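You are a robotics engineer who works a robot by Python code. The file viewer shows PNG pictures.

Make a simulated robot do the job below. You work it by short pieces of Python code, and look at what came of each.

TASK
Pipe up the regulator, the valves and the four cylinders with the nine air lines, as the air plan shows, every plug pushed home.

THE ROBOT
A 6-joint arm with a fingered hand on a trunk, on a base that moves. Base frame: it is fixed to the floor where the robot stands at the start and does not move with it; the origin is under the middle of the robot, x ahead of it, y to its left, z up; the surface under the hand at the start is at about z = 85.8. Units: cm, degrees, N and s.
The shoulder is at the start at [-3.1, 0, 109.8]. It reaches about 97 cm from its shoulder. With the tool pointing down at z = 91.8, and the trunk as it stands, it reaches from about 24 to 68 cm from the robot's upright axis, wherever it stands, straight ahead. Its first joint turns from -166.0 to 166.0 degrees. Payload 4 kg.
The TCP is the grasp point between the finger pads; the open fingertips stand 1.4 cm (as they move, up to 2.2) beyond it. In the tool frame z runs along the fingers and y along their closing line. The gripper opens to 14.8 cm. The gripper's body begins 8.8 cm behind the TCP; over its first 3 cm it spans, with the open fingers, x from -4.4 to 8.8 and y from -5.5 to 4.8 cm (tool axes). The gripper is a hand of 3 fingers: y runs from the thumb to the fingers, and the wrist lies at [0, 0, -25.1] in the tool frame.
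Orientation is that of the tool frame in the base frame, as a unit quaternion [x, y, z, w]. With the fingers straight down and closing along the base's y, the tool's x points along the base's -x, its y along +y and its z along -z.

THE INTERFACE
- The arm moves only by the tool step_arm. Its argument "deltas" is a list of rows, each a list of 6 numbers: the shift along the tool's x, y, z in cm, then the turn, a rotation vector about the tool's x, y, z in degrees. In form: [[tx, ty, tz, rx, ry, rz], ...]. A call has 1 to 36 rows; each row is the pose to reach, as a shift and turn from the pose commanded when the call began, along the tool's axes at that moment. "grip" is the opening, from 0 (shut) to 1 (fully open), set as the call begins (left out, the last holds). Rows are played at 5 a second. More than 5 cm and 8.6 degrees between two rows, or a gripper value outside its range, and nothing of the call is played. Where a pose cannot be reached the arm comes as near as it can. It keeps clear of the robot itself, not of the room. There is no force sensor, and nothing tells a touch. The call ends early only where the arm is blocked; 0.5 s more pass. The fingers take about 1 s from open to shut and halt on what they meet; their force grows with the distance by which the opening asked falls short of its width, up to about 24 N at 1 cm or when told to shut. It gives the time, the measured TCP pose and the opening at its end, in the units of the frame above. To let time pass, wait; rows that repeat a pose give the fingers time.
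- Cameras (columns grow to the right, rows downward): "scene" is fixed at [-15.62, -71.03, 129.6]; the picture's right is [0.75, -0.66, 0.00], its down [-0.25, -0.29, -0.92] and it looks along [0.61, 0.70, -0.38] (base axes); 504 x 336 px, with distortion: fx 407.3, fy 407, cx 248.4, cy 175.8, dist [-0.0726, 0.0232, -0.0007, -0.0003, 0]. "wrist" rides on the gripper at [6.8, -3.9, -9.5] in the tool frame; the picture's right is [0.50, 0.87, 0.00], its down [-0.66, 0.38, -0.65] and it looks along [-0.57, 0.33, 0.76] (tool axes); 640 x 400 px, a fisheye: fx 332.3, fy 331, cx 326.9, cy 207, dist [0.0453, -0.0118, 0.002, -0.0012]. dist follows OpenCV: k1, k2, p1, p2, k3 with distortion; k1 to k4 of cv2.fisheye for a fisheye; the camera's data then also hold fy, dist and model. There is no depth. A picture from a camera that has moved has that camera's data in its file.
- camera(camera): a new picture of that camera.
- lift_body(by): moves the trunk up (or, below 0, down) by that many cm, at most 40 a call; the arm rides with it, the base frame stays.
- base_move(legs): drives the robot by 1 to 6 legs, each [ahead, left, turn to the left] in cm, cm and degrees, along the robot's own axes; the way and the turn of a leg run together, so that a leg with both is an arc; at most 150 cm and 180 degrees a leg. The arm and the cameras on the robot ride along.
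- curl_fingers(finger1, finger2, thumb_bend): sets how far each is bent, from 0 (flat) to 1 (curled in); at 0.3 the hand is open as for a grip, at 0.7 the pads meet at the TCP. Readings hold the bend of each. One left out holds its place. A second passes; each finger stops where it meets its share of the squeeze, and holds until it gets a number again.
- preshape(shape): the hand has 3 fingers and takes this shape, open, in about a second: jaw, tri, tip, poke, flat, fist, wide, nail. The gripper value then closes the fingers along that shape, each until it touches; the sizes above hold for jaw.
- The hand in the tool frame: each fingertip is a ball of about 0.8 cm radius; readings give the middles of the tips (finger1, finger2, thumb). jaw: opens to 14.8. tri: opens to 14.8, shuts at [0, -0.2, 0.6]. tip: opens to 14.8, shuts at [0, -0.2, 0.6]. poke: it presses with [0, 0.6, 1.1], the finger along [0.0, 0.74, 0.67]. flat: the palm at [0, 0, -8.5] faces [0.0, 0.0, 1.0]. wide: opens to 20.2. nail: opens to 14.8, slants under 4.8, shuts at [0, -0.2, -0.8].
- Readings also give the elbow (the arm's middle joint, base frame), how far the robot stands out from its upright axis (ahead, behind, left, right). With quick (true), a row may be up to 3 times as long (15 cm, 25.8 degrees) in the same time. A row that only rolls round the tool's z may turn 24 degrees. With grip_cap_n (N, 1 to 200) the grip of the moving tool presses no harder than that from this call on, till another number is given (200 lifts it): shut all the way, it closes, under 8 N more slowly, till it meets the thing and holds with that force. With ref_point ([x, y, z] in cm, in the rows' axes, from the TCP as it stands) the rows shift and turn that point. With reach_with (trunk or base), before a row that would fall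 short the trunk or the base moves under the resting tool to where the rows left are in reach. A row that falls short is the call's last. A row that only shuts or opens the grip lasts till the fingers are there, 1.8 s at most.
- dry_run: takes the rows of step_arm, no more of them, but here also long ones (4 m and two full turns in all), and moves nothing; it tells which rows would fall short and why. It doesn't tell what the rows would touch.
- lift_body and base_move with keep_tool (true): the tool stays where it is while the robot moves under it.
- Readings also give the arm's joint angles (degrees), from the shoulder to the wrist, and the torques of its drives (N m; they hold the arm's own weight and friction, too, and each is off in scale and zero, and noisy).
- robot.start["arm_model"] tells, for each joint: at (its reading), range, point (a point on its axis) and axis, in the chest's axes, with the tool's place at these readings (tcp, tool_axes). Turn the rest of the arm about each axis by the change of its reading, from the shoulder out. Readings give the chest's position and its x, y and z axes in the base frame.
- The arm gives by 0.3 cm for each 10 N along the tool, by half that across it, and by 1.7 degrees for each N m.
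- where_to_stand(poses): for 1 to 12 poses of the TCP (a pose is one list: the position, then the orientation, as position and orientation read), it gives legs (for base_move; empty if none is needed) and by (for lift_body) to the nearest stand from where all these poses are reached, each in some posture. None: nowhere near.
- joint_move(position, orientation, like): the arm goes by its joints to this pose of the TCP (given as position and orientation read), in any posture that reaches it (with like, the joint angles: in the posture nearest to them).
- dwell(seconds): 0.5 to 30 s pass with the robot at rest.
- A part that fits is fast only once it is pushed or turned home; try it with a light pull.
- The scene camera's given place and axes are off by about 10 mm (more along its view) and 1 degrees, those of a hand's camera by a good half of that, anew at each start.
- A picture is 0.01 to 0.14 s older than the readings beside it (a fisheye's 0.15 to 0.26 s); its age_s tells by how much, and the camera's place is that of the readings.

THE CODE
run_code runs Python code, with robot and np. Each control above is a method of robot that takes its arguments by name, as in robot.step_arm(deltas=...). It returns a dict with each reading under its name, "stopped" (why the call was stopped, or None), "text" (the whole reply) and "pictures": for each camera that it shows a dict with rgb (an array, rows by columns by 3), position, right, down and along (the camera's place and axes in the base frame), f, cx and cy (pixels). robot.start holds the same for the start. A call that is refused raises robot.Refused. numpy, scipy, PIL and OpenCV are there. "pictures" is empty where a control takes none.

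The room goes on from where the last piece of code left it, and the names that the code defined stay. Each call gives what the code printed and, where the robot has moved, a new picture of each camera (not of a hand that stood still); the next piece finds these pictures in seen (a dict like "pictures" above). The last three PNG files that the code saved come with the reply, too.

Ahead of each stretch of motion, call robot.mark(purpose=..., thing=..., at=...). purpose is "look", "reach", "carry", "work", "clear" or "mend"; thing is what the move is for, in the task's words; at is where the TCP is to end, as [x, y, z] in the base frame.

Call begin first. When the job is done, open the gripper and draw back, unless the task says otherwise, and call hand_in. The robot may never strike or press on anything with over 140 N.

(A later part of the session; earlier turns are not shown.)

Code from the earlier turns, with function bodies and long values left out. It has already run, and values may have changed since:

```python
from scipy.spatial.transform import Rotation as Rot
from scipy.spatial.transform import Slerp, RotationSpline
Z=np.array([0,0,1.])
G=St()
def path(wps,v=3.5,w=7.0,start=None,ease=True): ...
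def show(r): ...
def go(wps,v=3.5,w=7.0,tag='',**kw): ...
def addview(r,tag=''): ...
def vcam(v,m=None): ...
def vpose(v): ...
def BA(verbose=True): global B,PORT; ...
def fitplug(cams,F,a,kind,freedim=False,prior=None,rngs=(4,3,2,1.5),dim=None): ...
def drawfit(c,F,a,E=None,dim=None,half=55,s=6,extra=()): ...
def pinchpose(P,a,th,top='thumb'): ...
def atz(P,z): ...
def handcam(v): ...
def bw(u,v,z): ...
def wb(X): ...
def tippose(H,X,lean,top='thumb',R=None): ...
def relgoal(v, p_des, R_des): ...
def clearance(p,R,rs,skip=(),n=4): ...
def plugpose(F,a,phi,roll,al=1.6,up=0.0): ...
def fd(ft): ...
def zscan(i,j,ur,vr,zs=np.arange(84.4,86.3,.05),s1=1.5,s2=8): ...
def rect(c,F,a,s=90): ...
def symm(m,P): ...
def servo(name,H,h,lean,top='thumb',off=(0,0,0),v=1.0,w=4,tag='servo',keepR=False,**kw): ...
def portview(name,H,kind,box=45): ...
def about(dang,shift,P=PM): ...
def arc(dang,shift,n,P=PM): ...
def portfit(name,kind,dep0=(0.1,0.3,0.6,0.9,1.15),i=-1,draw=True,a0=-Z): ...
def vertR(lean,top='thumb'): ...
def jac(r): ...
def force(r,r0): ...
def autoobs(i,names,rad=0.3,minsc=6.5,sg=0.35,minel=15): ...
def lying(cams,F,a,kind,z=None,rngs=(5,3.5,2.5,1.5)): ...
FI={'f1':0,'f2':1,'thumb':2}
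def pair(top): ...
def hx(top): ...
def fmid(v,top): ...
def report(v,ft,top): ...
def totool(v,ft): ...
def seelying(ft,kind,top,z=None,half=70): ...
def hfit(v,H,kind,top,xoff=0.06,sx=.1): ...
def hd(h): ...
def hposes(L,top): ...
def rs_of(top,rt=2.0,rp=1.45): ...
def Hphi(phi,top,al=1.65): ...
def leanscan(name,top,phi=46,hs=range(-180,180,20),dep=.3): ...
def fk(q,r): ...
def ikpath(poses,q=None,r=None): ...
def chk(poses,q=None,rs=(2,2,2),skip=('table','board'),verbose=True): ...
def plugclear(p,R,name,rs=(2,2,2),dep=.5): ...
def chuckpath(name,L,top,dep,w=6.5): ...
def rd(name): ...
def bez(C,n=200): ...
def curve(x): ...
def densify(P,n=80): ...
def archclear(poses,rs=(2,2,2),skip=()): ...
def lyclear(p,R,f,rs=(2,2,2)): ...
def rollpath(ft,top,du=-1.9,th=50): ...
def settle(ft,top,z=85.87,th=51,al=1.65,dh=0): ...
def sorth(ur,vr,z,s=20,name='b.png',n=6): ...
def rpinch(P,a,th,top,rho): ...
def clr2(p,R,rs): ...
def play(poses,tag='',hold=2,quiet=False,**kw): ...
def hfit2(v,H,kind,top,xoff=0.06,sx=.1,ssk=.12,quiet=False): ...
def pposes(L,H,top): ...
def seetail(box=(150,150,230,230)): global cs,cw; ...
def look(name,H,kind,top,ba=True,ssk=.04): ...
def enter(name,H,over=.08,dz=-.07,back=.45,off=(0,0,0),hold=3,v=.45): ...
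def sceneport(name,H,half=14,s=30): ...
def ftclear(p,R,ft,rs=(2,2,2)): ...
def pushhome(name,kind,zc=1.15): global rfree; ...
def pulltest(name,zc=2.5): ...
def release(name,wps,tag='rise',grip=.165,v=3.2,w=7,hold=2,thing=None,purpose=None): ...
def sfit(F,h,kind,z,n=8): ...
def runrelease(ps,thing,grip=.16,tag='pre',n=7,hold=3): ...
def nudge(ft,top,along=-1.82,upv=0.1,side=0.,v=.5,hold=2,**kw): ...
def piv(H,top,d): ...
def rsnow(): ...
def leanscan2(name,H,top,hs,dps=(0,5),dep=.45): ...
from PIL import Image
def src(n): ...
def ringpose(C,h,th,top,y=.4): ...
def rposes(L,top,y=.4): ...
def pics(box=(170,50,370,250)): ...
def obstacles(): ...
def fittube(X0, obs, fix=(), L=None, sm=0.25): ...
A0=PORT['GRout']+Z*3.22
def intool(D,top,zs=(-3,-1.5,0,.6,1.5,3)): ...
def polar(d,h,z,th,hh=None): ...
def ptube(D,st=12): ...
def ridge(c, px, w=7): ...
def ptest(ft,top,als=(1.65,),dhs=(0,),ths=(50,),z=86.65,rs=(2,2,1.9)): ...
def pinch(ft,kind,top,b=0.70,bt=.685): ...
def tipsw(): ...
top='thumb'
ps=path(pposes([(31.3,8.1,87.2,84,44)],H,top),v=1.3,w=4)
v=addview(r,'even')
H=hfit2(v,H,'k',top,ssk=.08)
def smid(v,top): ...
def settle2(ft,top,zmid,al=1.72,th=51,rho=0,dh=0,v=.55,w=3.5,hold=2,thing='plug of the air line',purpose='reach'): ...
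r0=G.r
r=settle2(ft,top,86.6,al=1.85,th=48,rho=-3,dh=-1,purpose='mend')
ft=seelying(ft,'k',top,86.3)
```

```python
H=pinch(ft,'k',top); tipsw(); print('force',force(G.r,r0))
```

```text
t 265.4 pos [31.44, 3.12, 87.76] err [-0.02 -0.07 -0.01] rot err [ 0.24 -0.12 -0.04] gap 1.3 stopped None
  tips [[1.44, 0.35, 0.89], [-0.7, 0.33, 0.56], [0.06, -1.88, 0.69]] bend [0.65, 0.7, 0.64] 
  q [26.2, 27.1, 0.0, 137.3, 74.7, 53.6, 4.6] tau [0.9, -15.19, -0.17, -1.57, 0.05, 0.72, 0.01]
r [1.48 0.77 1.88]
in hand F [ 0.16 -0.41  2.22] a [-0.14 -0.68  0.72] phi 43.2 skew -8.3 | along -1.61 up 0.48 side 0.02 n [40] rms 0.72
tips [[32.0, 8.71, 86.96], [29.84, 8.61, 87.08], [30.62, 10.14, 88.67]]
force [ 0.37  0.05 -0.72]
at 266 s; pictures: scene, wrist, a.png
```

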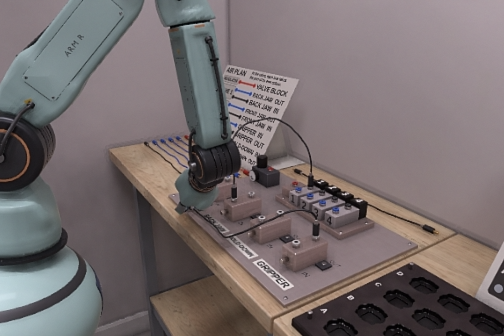

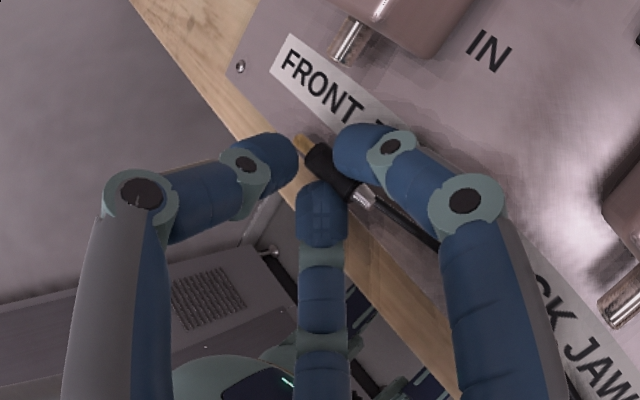

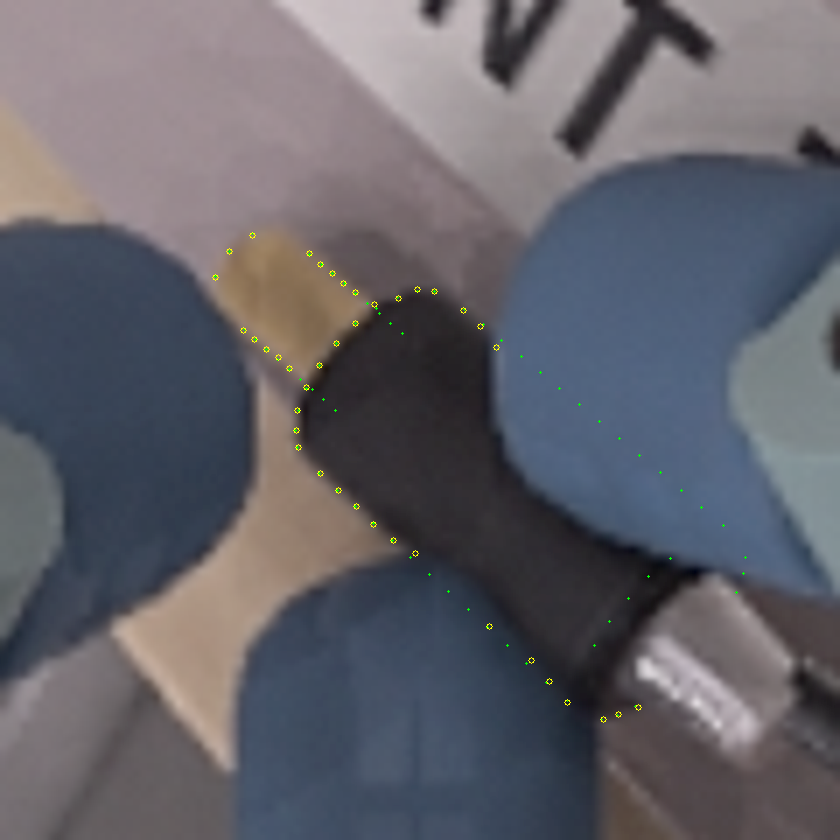

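```python
n=len(G.views)
for j,tp in [(9,'thumb'),(10,'thumb'),(11,'thumb'),(25,'thumb'),(26,'thumb'),(27,'thumb'),(48,'f1'),(49,'f1'),(50,'f1'),(64,'thumb'),(65,'thumb'),(66,'thumb'),(80,'thumb'),(81,'thumb'),(82,'thumb'),(n-8,'thumb'),(n-7,'thumb'),(n-2,'thumb'),(n-1,'thumb')]:
    v=G.views[j]; p,R=vpose(v); H0=Hphi(39,tp); H0['al']=1.8; h=hfit2(v,H0,'k',tp,ssk=.15,sx=.3,quiet=True)
    f=fitplug([handcam(v)],h['F'],h['a'],'k',rngs=(2,1.5))
    print(j,v['tag'],'th %.0f'%np.degrees(np.arccos(-R.apply(Z)[2])),[v['tips'][FI[k]].tolist() for k in pair(tp)],'z',[round((p+R.apply(v['tips'][FI[k]]))[2],2) for k in pair(tp)],'plug z %.2f'%(p+R.apply(f['F']-f['a']*1.2))[2],report(v,f,tp)[:62],f['n'],'zerr %.2f'%(v['p'][2]-v['cp'][2]))
```

```text
9 reopen th 50 [[1.23, 0.6, 0.43], [-1.25, 0.65, 0.44]] z [np.float64(86.09), np.float64(86.06)] plug z 85.72 phi 32.3 skew -4.6 | along -1.97 up 0.25 side 0.19 n [12] rms  [12] zerr -0.05
10 reopen2 th 50 [[1.59, 0.87, 0.57], [-1.6, 0.89, 0.44]] z [np.float64(85.82), np.float64(85.9)] plug z 85.46 phi 40.2 skew 0.7 | along -1.78 up 0.40 side -0.09 n [50] rms  [50] zerr -0.01
11 pinch th 50 [[1.25, 0.55, 0.82], [-1.33, 0.61, 0.81]] z [np.float64(85.89), np.float64(85.86)] plug z 85.38 phi 37.7 skew -0.8 | along -1.70 up 0.48 side -0.08 n [40] rms [40] zerr -0.03
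25 d th 5 [[1.8, 1.08, 0.61], [-1.79, 1.07, 0.62]] z [np.float64(88.73), np.float64(88.99)] plug z 87.91 phi 43.6 skew -0.9 | along -2.09 up 0.50 side -0.29 n [55] rms [55] zerr 0.09
26 d th 5 [[1.79, 0.93, 0.61], [-1.73, 0.96, 0.56]] z [np.float64(88.58), np.float64(88.9)] plug z 87.80 phi 44.0 skew -0.9 | along -2.07 up 0.51 side -0.32 n [50] rms [50] zerr 0.15
27 pinch th 4 [[1.16, 0.79, 0.74], [-1.42, 0.7, 0.76]] z [np.float64(88.51), np.float64(88.68)] plug z 87.54 phi 41.0 skew -2.3 | along -2.10 up 0.63 side -0.29 n [37] rms [37] zerr 0.13
48 pre th 52 [[-1.64, 1.01, 0.57], [0.07, -2.02, 0.59]] z [np.float64(88.09), np.float64(88.07)] plug z 87.96 phi 45.0 skew 0.0 | along -1.53 up 0.17 side -0.06 n [7] rms 0 [7] zerr -0.06
49 d th 52 [[-1.64, 1.01, 0.57], [-0.04, -1.87, 0.49]] z [np.float64(85.83), np.float64(85.86)] plug z 85.58 phi 36.5 skew -0.1 | along -1.82 up 0.25 side 0.07 n [50] rms  [50] zerr 0.14
50 pinch th 52 [[-1.19, 0.8, 1.04], [0.01, -1.27, 0.72]] z [np.float64(85.75), np.float64(85.96)] plug z 85.52 phi 34.9 skew -0.5 | along -1.76 up 0.31 side 0.01 n [35] rms  [35] zerr 0.03
64 roll th 50 [[1.72, 0.99, 0.62], [-1.71, 1.03, 0.57]] z [np.float64(85.93), np.float64(85.92)] plug z 85.64 phi 36.6 skew 4.0 | along -1.86 up 0.25 side -0.26 n [53] rms  [53] zerr -0.01
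65 settle th 51 [[1.81, 0.83, 0.61], [-1.7, 0.92, 0.47]] z [np.float64(85.87), np.float64(85.88)] plug z 85.54 phi 37.9 skew 1.2 | along -1.72 up 0.33 side -0.16 n [54] rms  [54] zerr -0.00
66 pinch th 51 [[1.25, 0.61, 0.76], [-1.18, 0.62, 0.65]] z [np.float64(85.9), np.float64(85.96)] plug z 85.55 phi 37.1 skew 0.7 | along -1.63 up 0.37 side -0.03 n [39] rms  [39] zerr -0.01
80 settle th 52 [[2.01, 0.96, 0.59], [-1.84, 1.05, 0.63]] z [np.float64(86.6), np.float64(86.48)] plug z 86.29 phi 35.7 skew -10.5 | along -2.04 up 0.22 side -0.11 n [47] rm [47] zerr -0.00
81 narrow th 52 [[1.61, 0.8, 0.51], [-1.62, 0.83, 0.46]] z [np.float64(86.72), np.float64(86.71)] plug z 86.50 phi 35.2 skew -11.6 | along -1.89 up 0.18 side 0.12 n [43] rms [43] zerr 0.08
82 pinch th 52 [[1.27, 0.61, 0.73], [-1.28, 0.59, 0.7]] z [np.float64(86.68), np.float64(86.7)] plug z 86.48 phi 35.1 skew -9.5 | along -1.85 up 0.18 side 0.08 n [37] rms  [37] zerr -0.02
132 settle th 48 [[1.58, 0.82, 0.53], [-1.57, 0.94, 0.54]] z [np.float64(86.63), np.float64(86.55)] plug z 86.14 phi 40.9 skew -0.4 | along -1.97 up 0.43 side -0.17 n [53] rms [53] zerr 0.16
133 pinch th 48 [[1.5, 0.66, 0.81], [-0.79, 0.45, 0.74]] z [np.float64(86.58), np.float64(86.79)] plug z 86.14 phi 41.9 skew 0.2 | along -1.86 up 0.54 side -0.39 n [41] rms  [41] zerr 0.08
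138 settle th 48 [[1.75, 1.03, 0.56], [-1.56, 0.9, 0.68]] z [np.float64(86.68), np.float64(86.53)] plug z 86.09 phi 44.0 skew 0.4 | along -1.87 up 0.53 side -0.23 n [53] rms  [53] zerr -0.02
139 pinch th 48 [[1.44, 0.35, 0.89], [-0.7, 0.33, 0.56]] z [np.float64(86.96), np.float64(87.08)] plug z 86.58 phi 42.6 skew -8.8 | along -1.60 up 0.44 side 0.05 n [40] rms  [40] zerr -0.01
at 266 s; pictures: none, as the robot has not moved
```

```python
p,R=vpose(G.views[-1]); Pm=p+R.apply(H['F']-H['a']*1.65); print(wb(Pm),wb(R.apply(H['a'])))
pp=pinchpose(bw(31.55,8.75,86.62),hd(79),49,top); print(clearance(*pp,(1.9,1.9,1.9),skip=('board','table'),n=3),archclear([pp]),np.round(ikpath(path([pp]))[-1]))
pp=pinchpose(bw(31.55,8.75,86.78),hd(79),49,top)
robot.mark(purpose='mend',thing='free plug of the black air line of GRIPPER OUT: draw it onto the board',at=pp[0].tolist())
r=go([pp],v=.5,w=3,tag='drag',hold=1)
r=play([(G.p,G.R)],tag='open',hold=2,grip=.15)
ft=seelying(dict(F=bw(32,10.4,86.3),a=hd(82)),'k',top,86.35); tipsw(); ptest(ft,top,ths=(50,),dhs=(0,-4))
```

```text
[30.98  8.64 86.54] [-0.08  1.    0.01]
[(1.13, 'f1.0', 'BJ'), (1.62, 'f1.0', 'BJrod'), (1.8, 'f1.2', 'FJrod')] [(-0.5, 'cam', 'K1', 0)] [ 26.  28.   0. 138.  81.  54.   7.   0.]
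t 266.8 pos [32.64, 3.42, 87.69] err [ 0.05 -0.04 -0.09] rot err [0.15 0.17 0.13] gap 1.4 stopped None
  tips [[1.56, 0.45, 0.95], [-0.6, 0.4, 0.64], [0.06, -1.88, 0.69]] bend [0.64, 0.7, 0.64] 
  q [25.8, 27.3, 0.0, 138.0, 79.9, 53.7, 8.2] tau [1.17, -14.72, -0.13, -1.48, 0.03, 0.79, 0.01]
t 267.9 pos [32.63, 3.42, 87.7] err [ 0.04 -0.04 -0.08] rot err [0.15 0.17 0.13] gap 2.38 stopped None
  tips [[1.9, 1.05, 0.63], [-1.57, 0.99, 0.64], [0.06, -1.88, 0.69]] bend [0.63, 0.64, 0.64] 
  q [25.8, 27.3, 0.0, 138.0, 79.9, 53.7, 8.2] tau [0.98, -15.0, -0.03, -1.37, 0.03, 0.63, -0.01]
lying [32.03 10.63 86.23] heading 86.5 phi 39.8 skew -7.3 | along -2.04 up 0.27 side 0.20 n [52] rms 0.91
tips [[33.4, 8.26, 86.51], [30.0, 8.96, 86.57], [31.97, 10.54, 88.69]]
1.65 0 50 [31.93  8.98 86.26] [(0.37, 'f1.0', 'BJ'), (1.23, 'f1.2', 'FJrod'), (1.38, 'f1.2', 'FJ')] [ 25.  30.   0. 133.  72.  56.  10.   0.]
1.65 -4 50 [31.93  8.98 86.26] [(0.68, 'f1.0', 'BJ'), (1.33, 'f1.2', 'FJrod'), (1.59, 'f1.2', 'FJ')] [ 25.  29.   0. 135.  77.  55.   9.   0.]
at 268 s; pictures: scene, wrist, a.png
```

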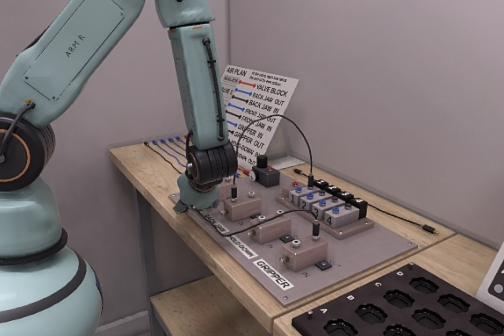

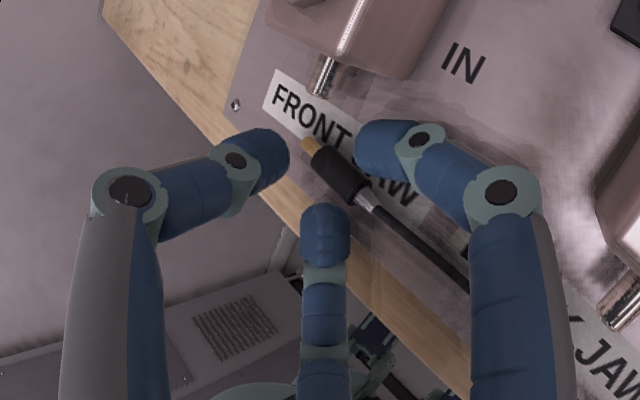

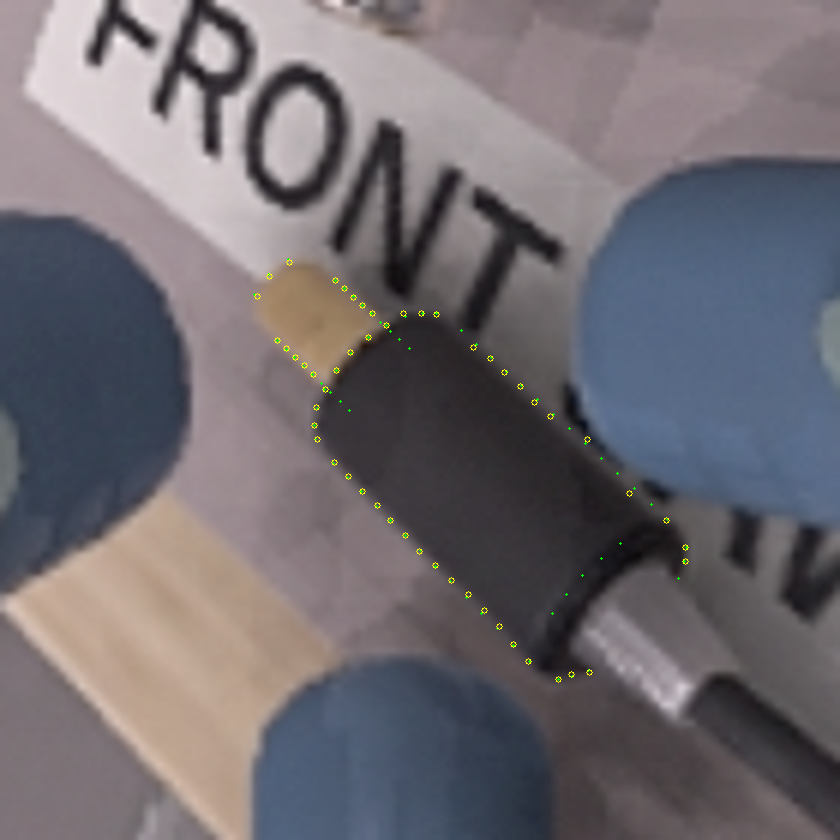

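```python
vw=G.views[-1]; a=Rot.from_euler('z',-3,degrees=True).apply(ft['a']); _,R=rpinch(ft['F'],a,50,top,0)
mid=np.array([0,.95,.58]); p=atz(ft['F']-ft['a']*1.8,86.53)-R.apply(mid); pg,Rg=relgoal(vw,p,R); print(wb(pg-G.p),clearance(pg,Rg,(1.9,1.9,1.9),skip=('board','table'),n=2))
r0=G.views[-2]['r']
robot.mark(purpose='mend',thing='free plug of the black air line of GRIPPER OUT',at=pg.tolist())
r=go([((G.p+pg)/2+Z*.25,Slerp([0,1],Rot.concatenate([G.R,Rg]))(.5)),(pg+Z*.2,Rg),(pg,Rg)],v=.3,w=2.5,tag='settle',hold=2)
ft=seelying(ft,'k',top,86.35); tipsw(); print('force',force(G.r,r0))
```

```text
[ 0.36  0.17 -0.1 ] [(0.67, 'f1.0', 'BJ'), (1.33, 'f1.2', 'FJrod')]
t 269.2 pos [32.98, 3.48, 87.9] err [ 0.01 -0.09  0.22] rot err [-0.05  0.07  0.03] gap 2.24 stopped None
  tips [[1.69, 0.85, 0.56], [-1.57, 0.99, 0.64], [0.06, -1.88, 0.69]] bend [0.64, 0.64, 0.64] 
  q [25.4, 28.6, 0.0, 135.2, 75.9, 55.2, 8.9] tau [1.06, -15.92, -0.1, -1.34, 0.13, 0.68, 0.01]
lying [32.01 10.65 86.31] heading 86.3 phi 39.6 skew -2.9 | along -1.80 up 0.40 side -0.11 n [51] rms 0.78
tips [[33.62, 8.67, 86.81], [30.38, 9.02, 86.64], [32.21, 10.71, 88.81]]
force [-0.3   0.61 -0.22]
at 269 s; pictures: scene, wrist, a.png
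```

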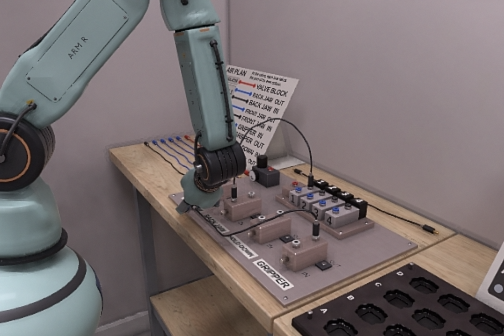

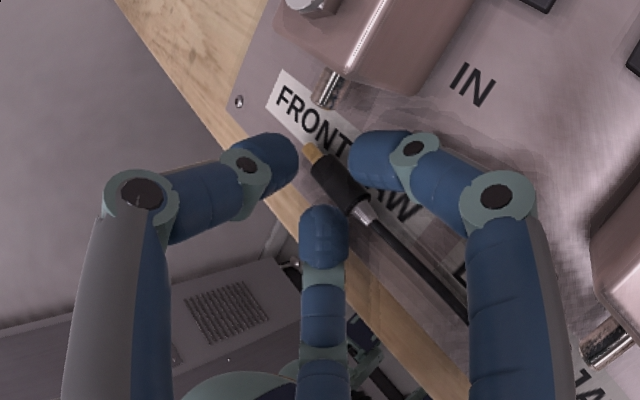

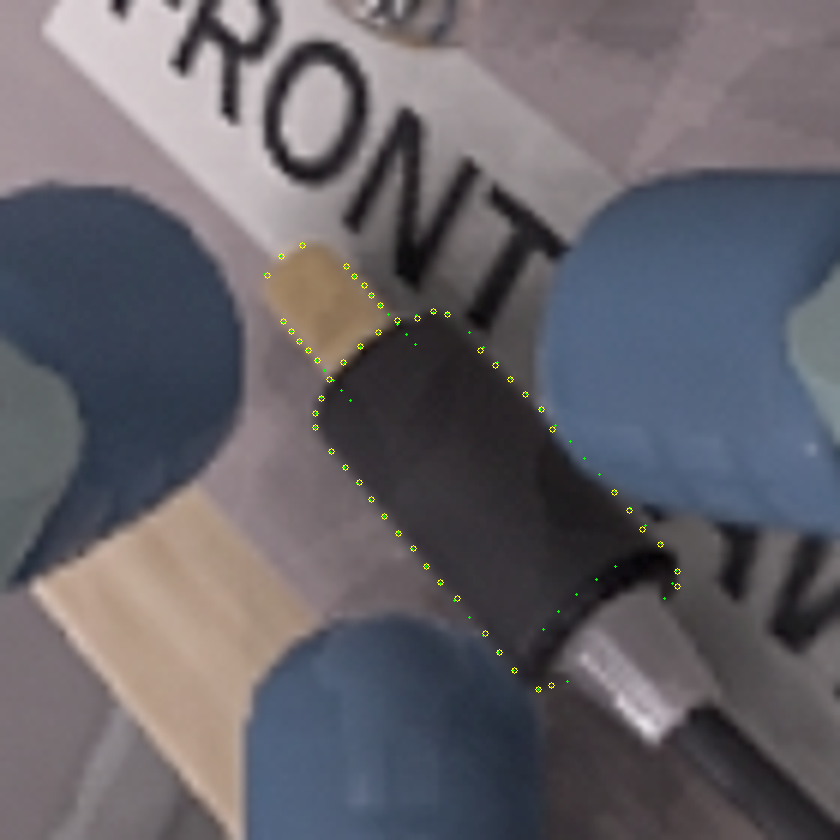

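```python
r=go([(G.p-Z*.2,G.R)],v=.3,tag='settle',hold=1)
ft=seelying(ft,'k',top,86.35); tipsw(); print('force',force(G.r,r0))
```

```text
t 270.1 pos [32.95, 3.47, 87.71] err [-0.02 -0.1   0.23] rot err [-0.05  0.07  0.03] gap 2.19 stopped None
  tips [[1.73, 0.82, 0.55], [-1.57, 0.75, 0.64], [0.06, -1.88, 0.69]] bend [0.64, 0.65, 0.64] 
  q [25.5, 28.8, 0.0, 135.1, 76.0, 55.1, 8.7] tau [0.57, -14.66, -0.04, -1.74, -0.01, 0.28, 0.06]
lying [31.96 10.71 86.24] heading 86.4 phi 39.6 skew -3.1 | along -1.75 up 0.38 side -0.13 n [52] rms 0.88
tips [[33.6, 8.71, 86.65], [30.34, 9.2, 86.63], [32.15, 10.73, 88.61]]
force [-0.41 -0.28  2.72]
at 270 s; pictures: scene, wrist, a.png
```

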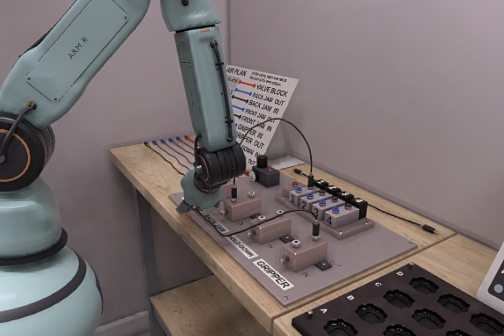

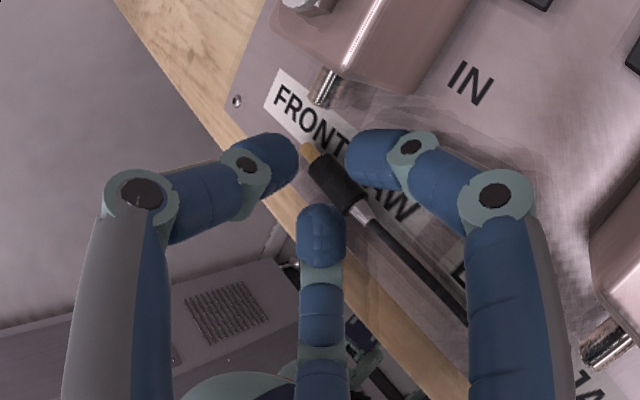

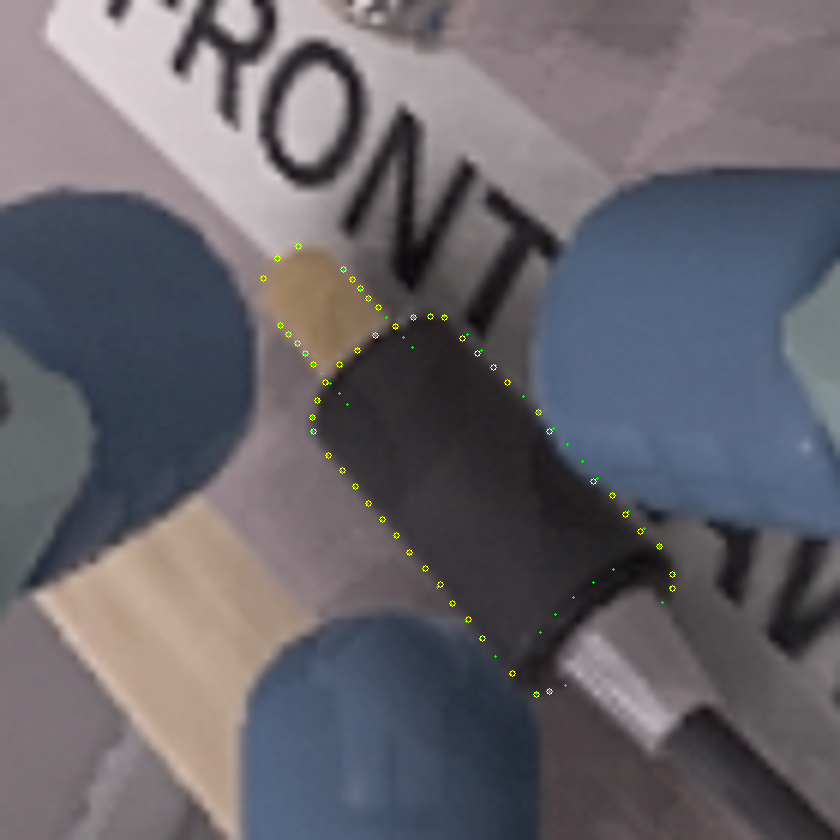

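```python
H=pinch(ft,'k',top); tipsw(); print('force',force(G.r,r0),'sep %.2f'%np.linalg.norm(G.views[-1]['tips'][0]-G.views[-1]['tips'][1]))
```

```text
t 271.0 pos [32.94, 3.44, 87.68] err [-0.03 -0.13  0.2 ] rot err [-0.06  0.02 -0.12] gap 1.33 stopped None
  tips [[1.26, 0.69, 0.77], [-1.2, 0.63, 0.79], [0.06, -1.88, 0.69]] bend [0.66, 0.66, 0.64] 
  q [25.5, 28.9, 0.0, 135.1, 76.0, 55.2, 8.6] tau [1.07, -14.57, 0.18, -1.37, 0.03, 0.23, 0.02]
r [1.44 1.36 1.88]
in hand F [-0.02 -0.16  2.22] a [-0.06 -0.61  0.79] phi 37.8 skew -3.4 | along -1.65 up 0.23 side 0.05 n [36] rms 0.58
tips [[33.17, 8.99, 86.58], [30.73, 9.33, 86.61], [32.15, 10.71, 88.6]]
force [-0.27  0.28  2.55] sep 2.46
at 271 s; pictures: scene, wrist, a.png
```

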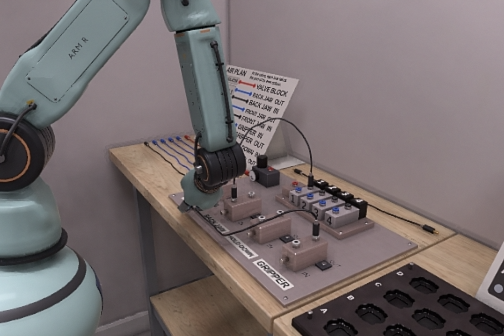

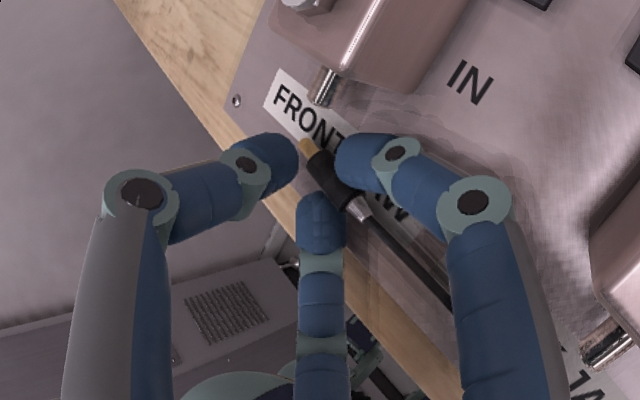

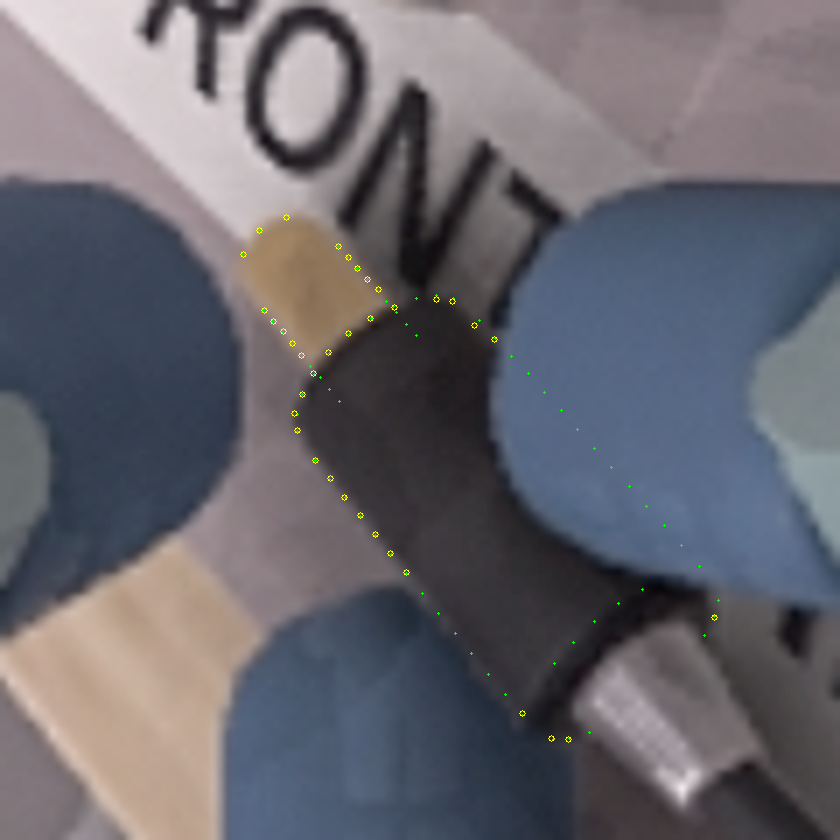

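```python
H45=piv(H,top,7)
w1=[(G.p+bw(-.3,0,1.1),G.R)]+pposes([(29.3,6.5,91.5,86,42),(28.5,0,100,97,20),(33.5,-8.5,106,118,-8),(45,-15,105,140,-30)],H,top)
ph=tippose(H45,PORT['v3k']+Z*3.2+bw(-.5,-.8,0),hd(150),top)
ps=path(w1+[ph],v=2.3,w=5.5); Q=chk(ps); print([archclear([q])[0][:2] for q in ps[::2]])
print([round(float(np.linalg.norm(p+R.apply(H['F']-H['a']*3.2)-A0)),1) for p,R in ps[::2]])
print(np.round(Q[::3,:7]))
```

```text
rows 28 end q [  17.   18.    0.  120. -137.   14.  156.] min margin [137.  75.  99.   8.  27.  59.  16.] min q6 10 max step 28 err 0.02 clear ((1.0, 'f1.0', 'BJ'), 0)
[(-0.6, 'cam'), (0.8, 'cam'), (3.8, 'cam'), (5.6, 'f1.1'), (6.9, 'f1.1'), (8.5, 'f1.1'), (10.1, 'f1.2'), (11.1, 'th.2'), (10.5, 'cam'), (9.6, 'cam'), (8.0, 'cam'), (5.6, 'cam'), (3.8, 'cam'), (3.8, 'cam')]
[32.9, 31.3, 29.3, 27.5, 25.8, 24.2, 22.6, 20.7, 17.9, 15.7, 14.9, 15.1, 15.5, 16.8]
[[  26.   27.    0.  136.   75.   55.   10.]
 [  27.   12.    0.  138.   58.   52.   26.]
 [  26.   -1.    0.  134.   36.   54.   44.]
 [  23.   -7.    0.  129.   18.   56.   53.]
 [  20.   -9.    0.  124.    4.   55.   55.]
 [  19.   -8.    0.  124.   -8.   48.   54.]
 [  21.   -4.    0.  122.  -16.   36.   49.]
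 [  19.    2.    0.  122.  -32.   22.   57.]
 [  18.   10.    0.  121.  -78.   11.   99.]
 [  17.   18.    0.  120. -137.   14.  156.]]
at 271 s; pictures: none, as the robot has not moved
```

```python
w1=[(G.p+bw(-.3,0,1.1),G.R)]+pposes([(29.3,6.5,91.5,86,42),(28.5,0,100,96,20),(33.5,-8.5,106,110,-10),(45,-15,105,126,-32)],H,top)
ph=tippose(H45,PORT['v3k']+Z*3.0+bw(-.3,-.6,0),hd(145),top)
ps=path(w1+[ph],v=2.2,w=5.5); Q=chk(ps); print([archclear([q])[0][:2] for q in ps[::2]]); print(np.round(Q[-10::2,:7]))
robot.mark(purpose='carry',thing='black air line from GRIPPER OUT to valve 3',at=ph[0].tolist())
r=play(ps,tag='hover v3k',hold=3); v=G.views[-1]; print('r',np.hypot(*v['tips'][:,:2].T))
H=look('v3k',H45,'k',top,ssk=.1); pics((200,50,400,250))
```

```text
rows 28 end q [  15.   19.    0.  118. -119.   17.  143.] min margin [137.  75.  99.   8.  45.  60.  29.] min q6 16 max step 18 err 0.02 clear ((0.98, 'f1.0', 'BJ'), 0)
[(-0.6, 'cam'), (0.7, 'cam'), (3.6, 'cam'), (5.4, 'f1.1'), (6.9, 'f1.1'), (8.6, 'f1.2'), (10.2, 'th.2'), (10.4, 'cam'), (9.4, 'cam'), (8.3, 'cam'), (6.2, 'cam'), (3.8, 'cam'), (2.2, 'cam'), (2.7, 'cam')]
[[  17.   -1.    0.  120.  -27.   40.   72.]
 [  15.    3.    0.  119.  -41.   34.   80.]
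 [  14.    7.    0.  120.  -54.   25.   88.]
 [  14.   12.    0.  120.  -77.   18.  107.]
 [  15.   18.    0.  119. -112.   16.  137.]]
t 277.3 pos [52.64, -21.65, 96.65] err [ 0.   -0.07 -0.15] rot err [ 0.2  -0.04 -0.08] gap 1.53 stopped None
  tips [[1.3, 0.78, 0.83], [-1.23, 0.58, 0.85], [0.06, -1.88, 0.69]] bend [0.65, 0.66, 0.64] 
  q [14.9, 19.2, 0.0, 118.5, -119.0, 16.6, 143.5] tau [0.78, -17.36, -0.03, -5.52, -0.27, 0.47, 0.09]
r [1.52 1.36 1.88]
in hand F [0.11 0.16 2.38] a [ 0.01 -0.57  0.82] phi 34.7 skew 0.8 | along -1.56 up 0.45 side 0.05 n [31] rms 0.54
tip-port (u,v,z) [ 0.46 -0.84  3.11] axis [ 0.19 -0.03 -0.98] tilt 10.9
at 277 s; pictures: scene, wrist, a.png, w.png, s.png
```

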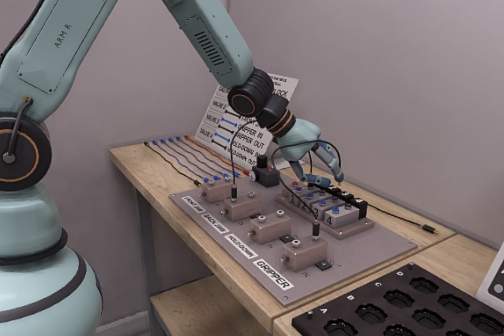

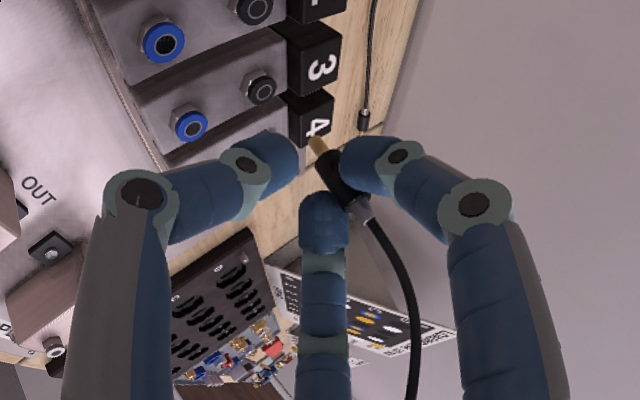

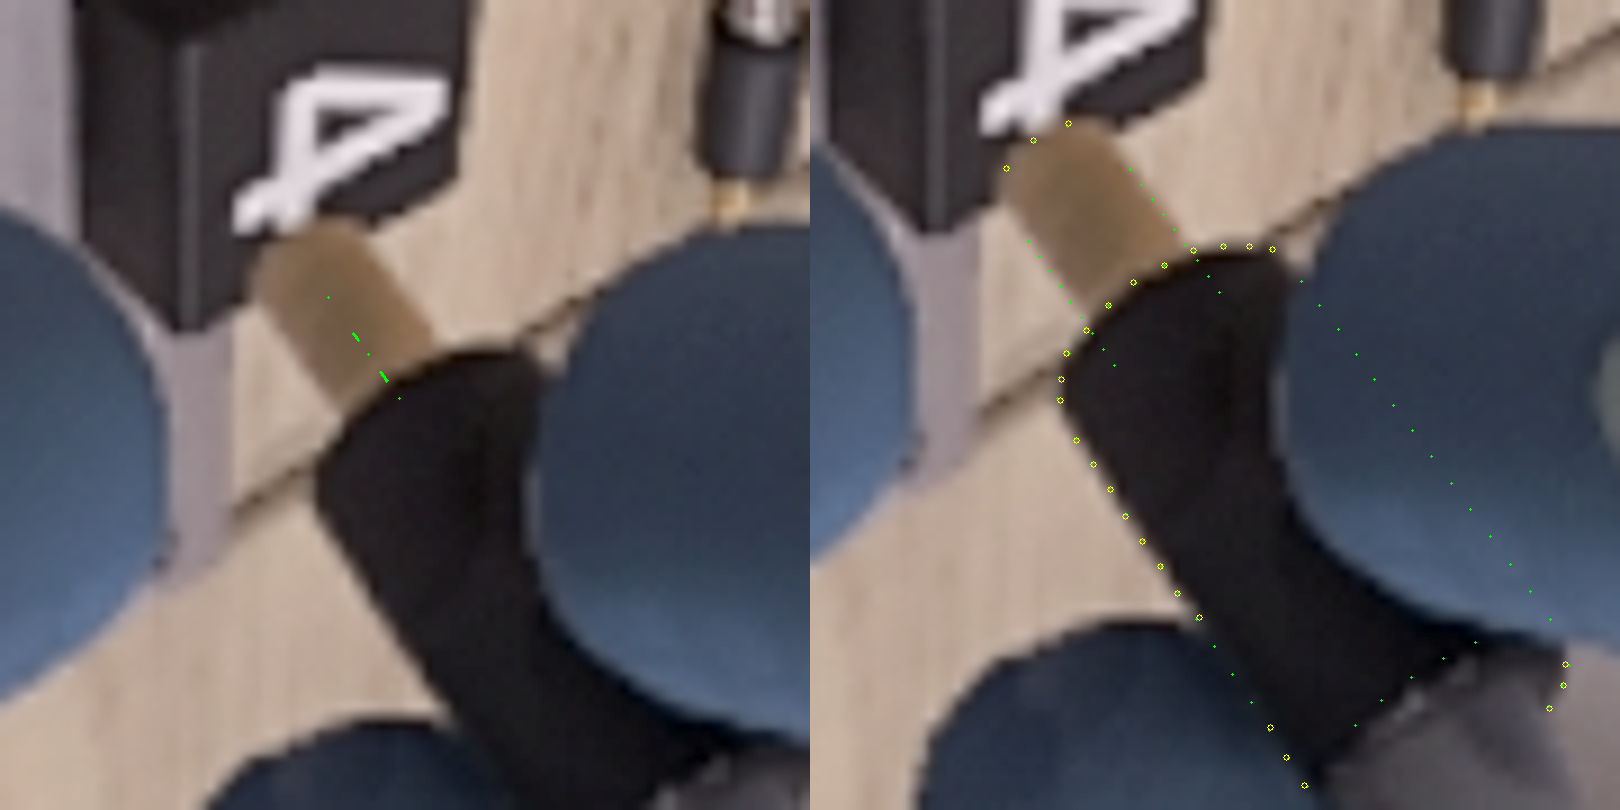

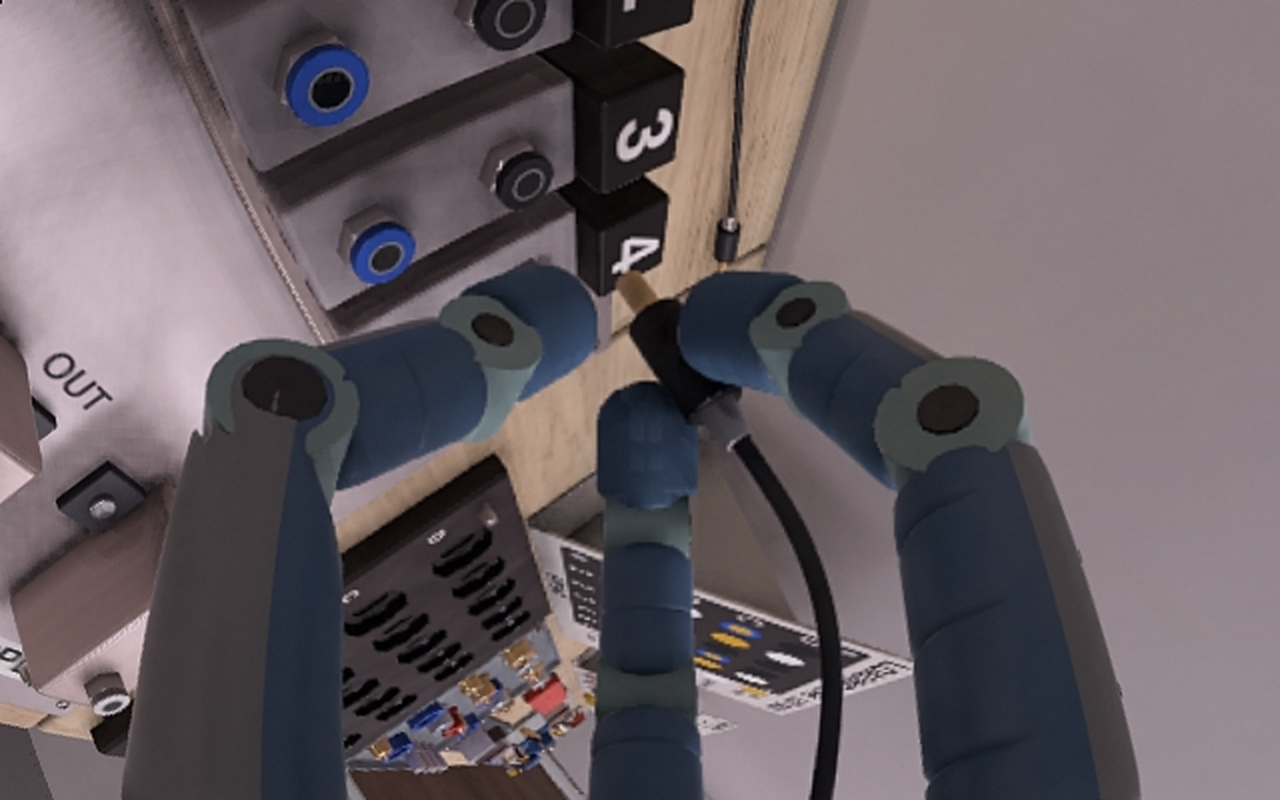

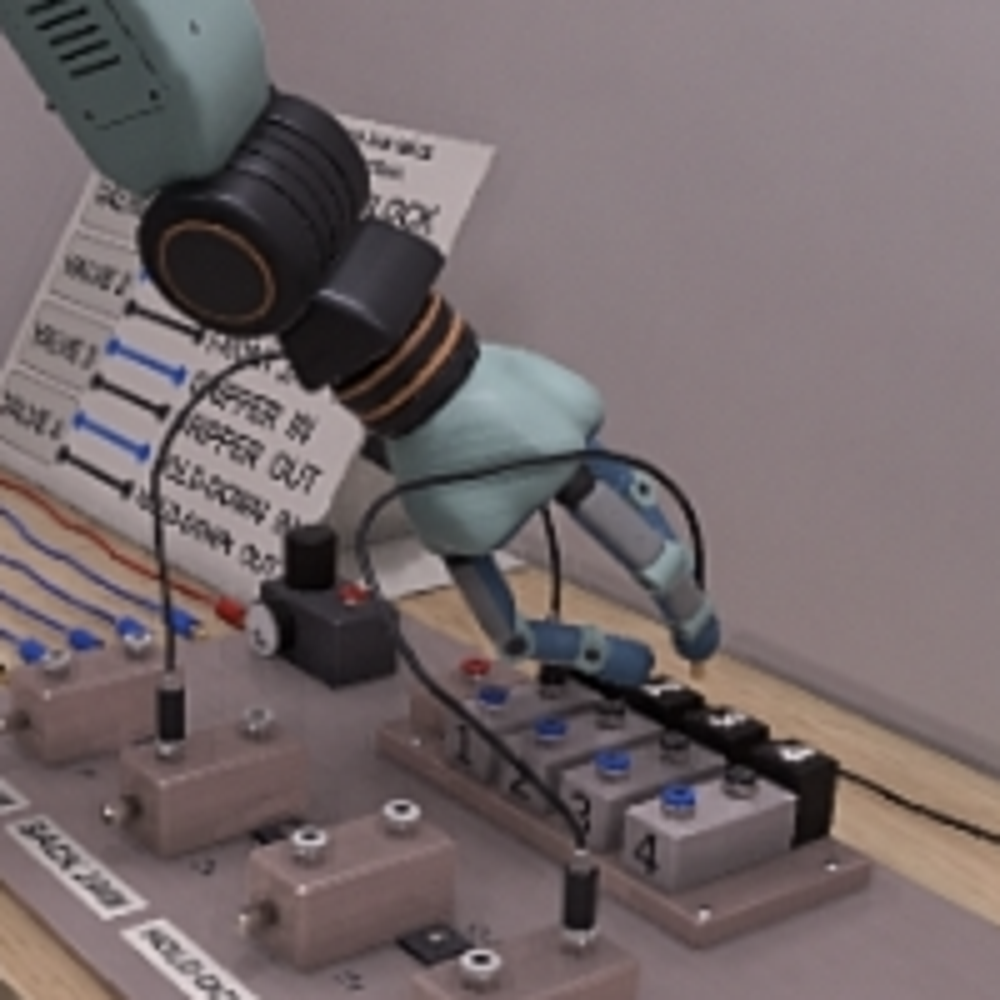

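```python
p,R=tippose(H,PORT['v3k']+Z*1.2,hd(145),top); print(clearance(p,R,rsnow(),skip=('c_v3k',),n=2),archclear([(p,R)])); chk(path([(p,R)],v=1,w=3.5))
r=servo('v3k',H,1.2,hd(145),top,v=.9,w=3.5,hold=3); H=look('v3k',H,'k',top,ssk=.06)
```

```text
[(2.07, 'th.1', 'c_v2b'), (2.09, 'th.2', 'c_v3b')] [(1.8, 'cam', 'K1', 0)]
rows 5 end q [ 13.  22.   0. 110. -60.  19.  87.] min margin [149.  96.  99.  30.  53.  96.  36.] min q6 16 max step 16 err 0.01 clear ((1.99, 'th.1', 'c_v2b'), 4)
t 279.0 pos [52.99, -20.87, 95.33] err [ 0.08 -0.08  0.11] rot err [-0.17  0.17 -0.15] gap 1.53 stopped None
  tips [[1.3, 0.78, 0.83], [-1.23, 0.58, 0.85], [0.06, -1.88, 0.69]] bend [0.65, 0.66, 0.64] 
  q [13.1, 22.3, 0.0, 109.5, -60.1, 19.5, 86.5] tau [0.73, -18.6, -0.15, -5.66, -0.32, -0.12, 0.08]
in hand F [0.11 0.22 2.42] a [ 0.03 -0.54  0.84] phi 32.9 skew 1.6 | along -1.58 up 0.47 side 0.03 n [37] rms 0.58
tip-port (u,v,z) [ 0.13 -0.07  1.24] axis [ 0.03 -0.01 -1.  ] tilt 1.8
at 279 s; pictures: scene, wrist, c.png, a.png
```

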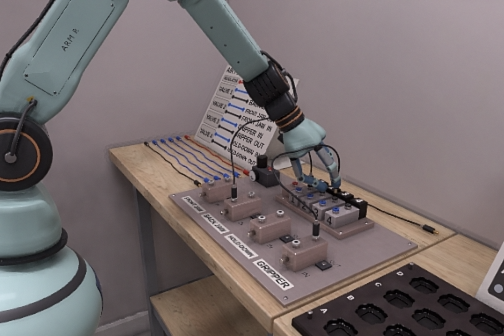

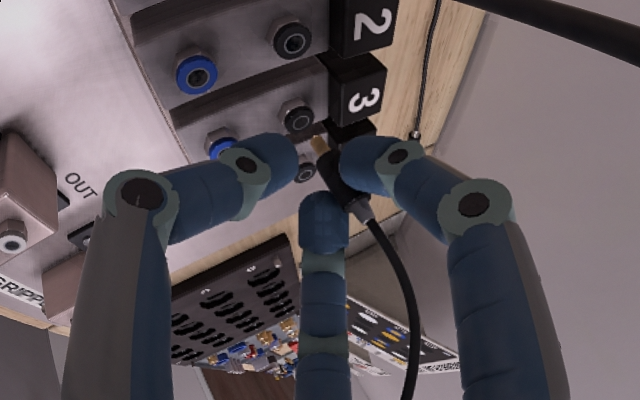

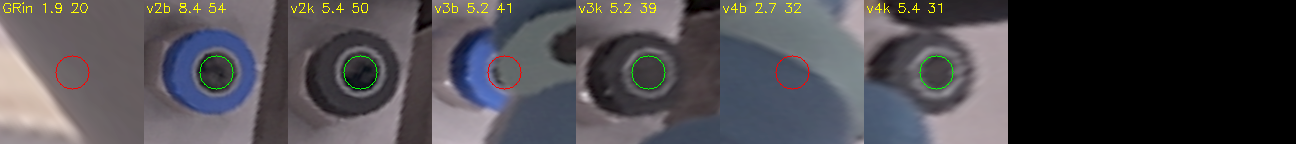

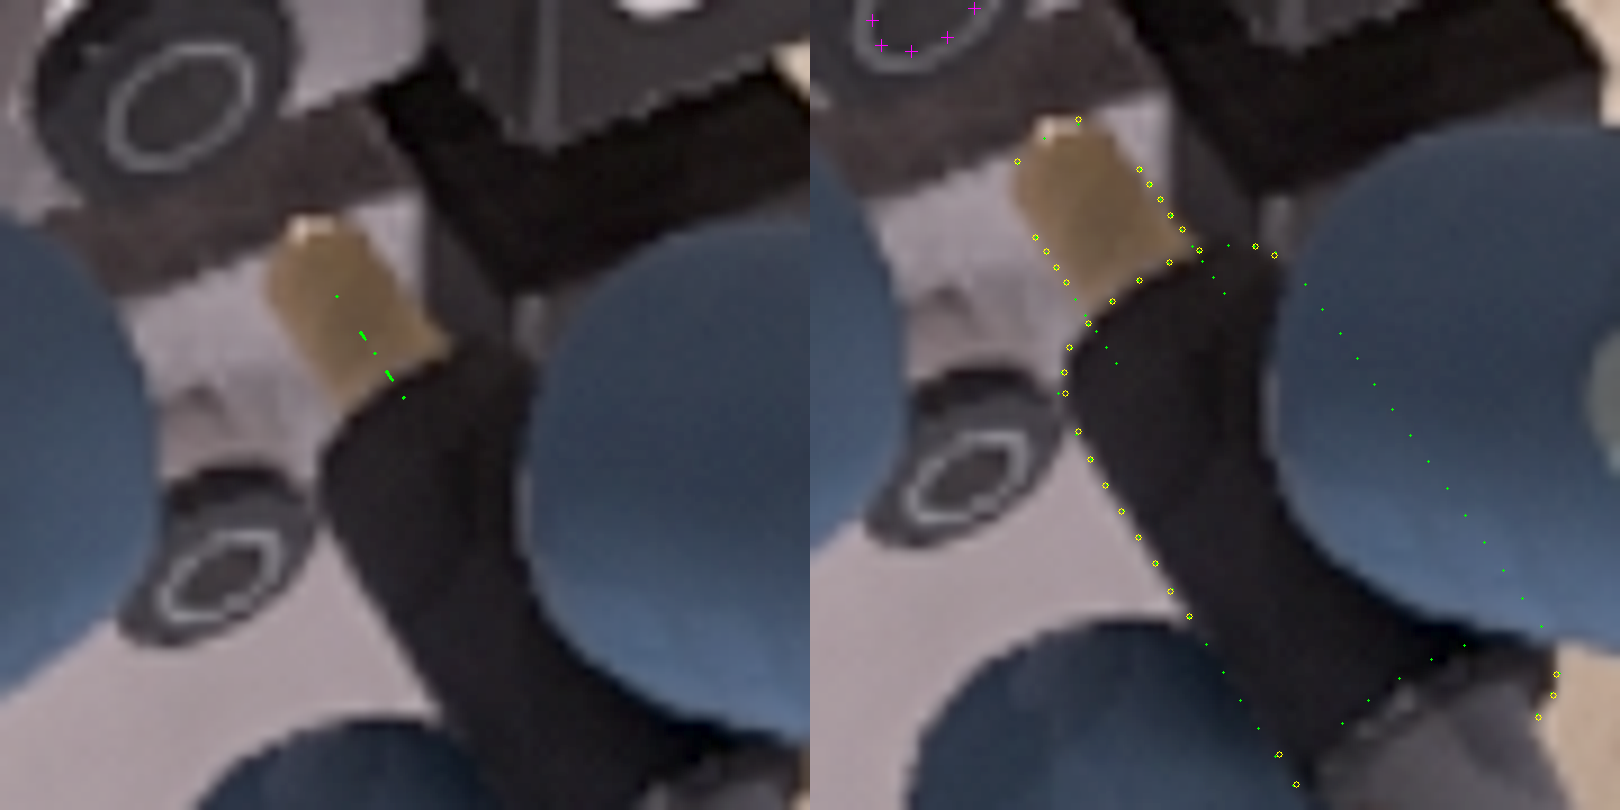

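```python
r=servo('v3k',H,.3,hd(145),top,v=.45,hold=3,keepR=True); H=look('v3k',H,'k',top,ssk=.05); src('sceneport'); sceneport('v3k',H)
```

```text
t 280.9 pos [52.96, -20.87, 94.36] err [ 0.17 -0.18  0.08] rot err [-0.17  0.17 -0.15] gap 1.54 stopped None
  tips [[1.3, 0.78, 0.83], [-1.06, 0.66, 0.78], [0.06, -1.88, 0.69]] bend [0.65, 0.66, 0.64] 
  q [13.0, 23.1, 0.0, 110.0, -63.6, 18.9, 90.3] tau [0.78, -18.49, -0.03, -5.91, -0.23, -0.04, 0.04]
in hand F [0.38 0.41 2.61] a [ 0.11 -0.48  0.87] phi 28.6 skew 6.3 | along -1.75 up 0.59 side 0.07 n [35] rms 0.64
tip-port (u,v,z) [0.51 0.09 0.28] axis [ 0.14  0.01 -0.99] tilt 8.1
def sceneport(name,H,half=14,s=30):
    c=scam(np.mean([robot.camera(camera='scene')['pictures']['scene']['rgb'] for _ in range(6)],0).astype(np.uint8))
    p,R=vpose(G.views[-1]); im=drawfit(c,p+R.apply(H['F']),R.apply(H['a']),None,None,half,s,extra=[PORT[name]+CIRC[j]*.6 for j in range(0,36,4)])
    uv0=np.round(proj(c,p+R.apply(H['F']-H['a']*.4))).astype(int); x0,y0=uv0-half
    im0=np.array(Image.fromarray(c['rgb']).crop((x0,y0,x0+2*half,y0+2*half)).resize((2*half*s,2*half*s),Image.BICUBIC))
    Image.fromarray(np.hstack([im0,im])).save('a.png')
at 282 s; pictures: scene, wrist, c.png, a.png
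```

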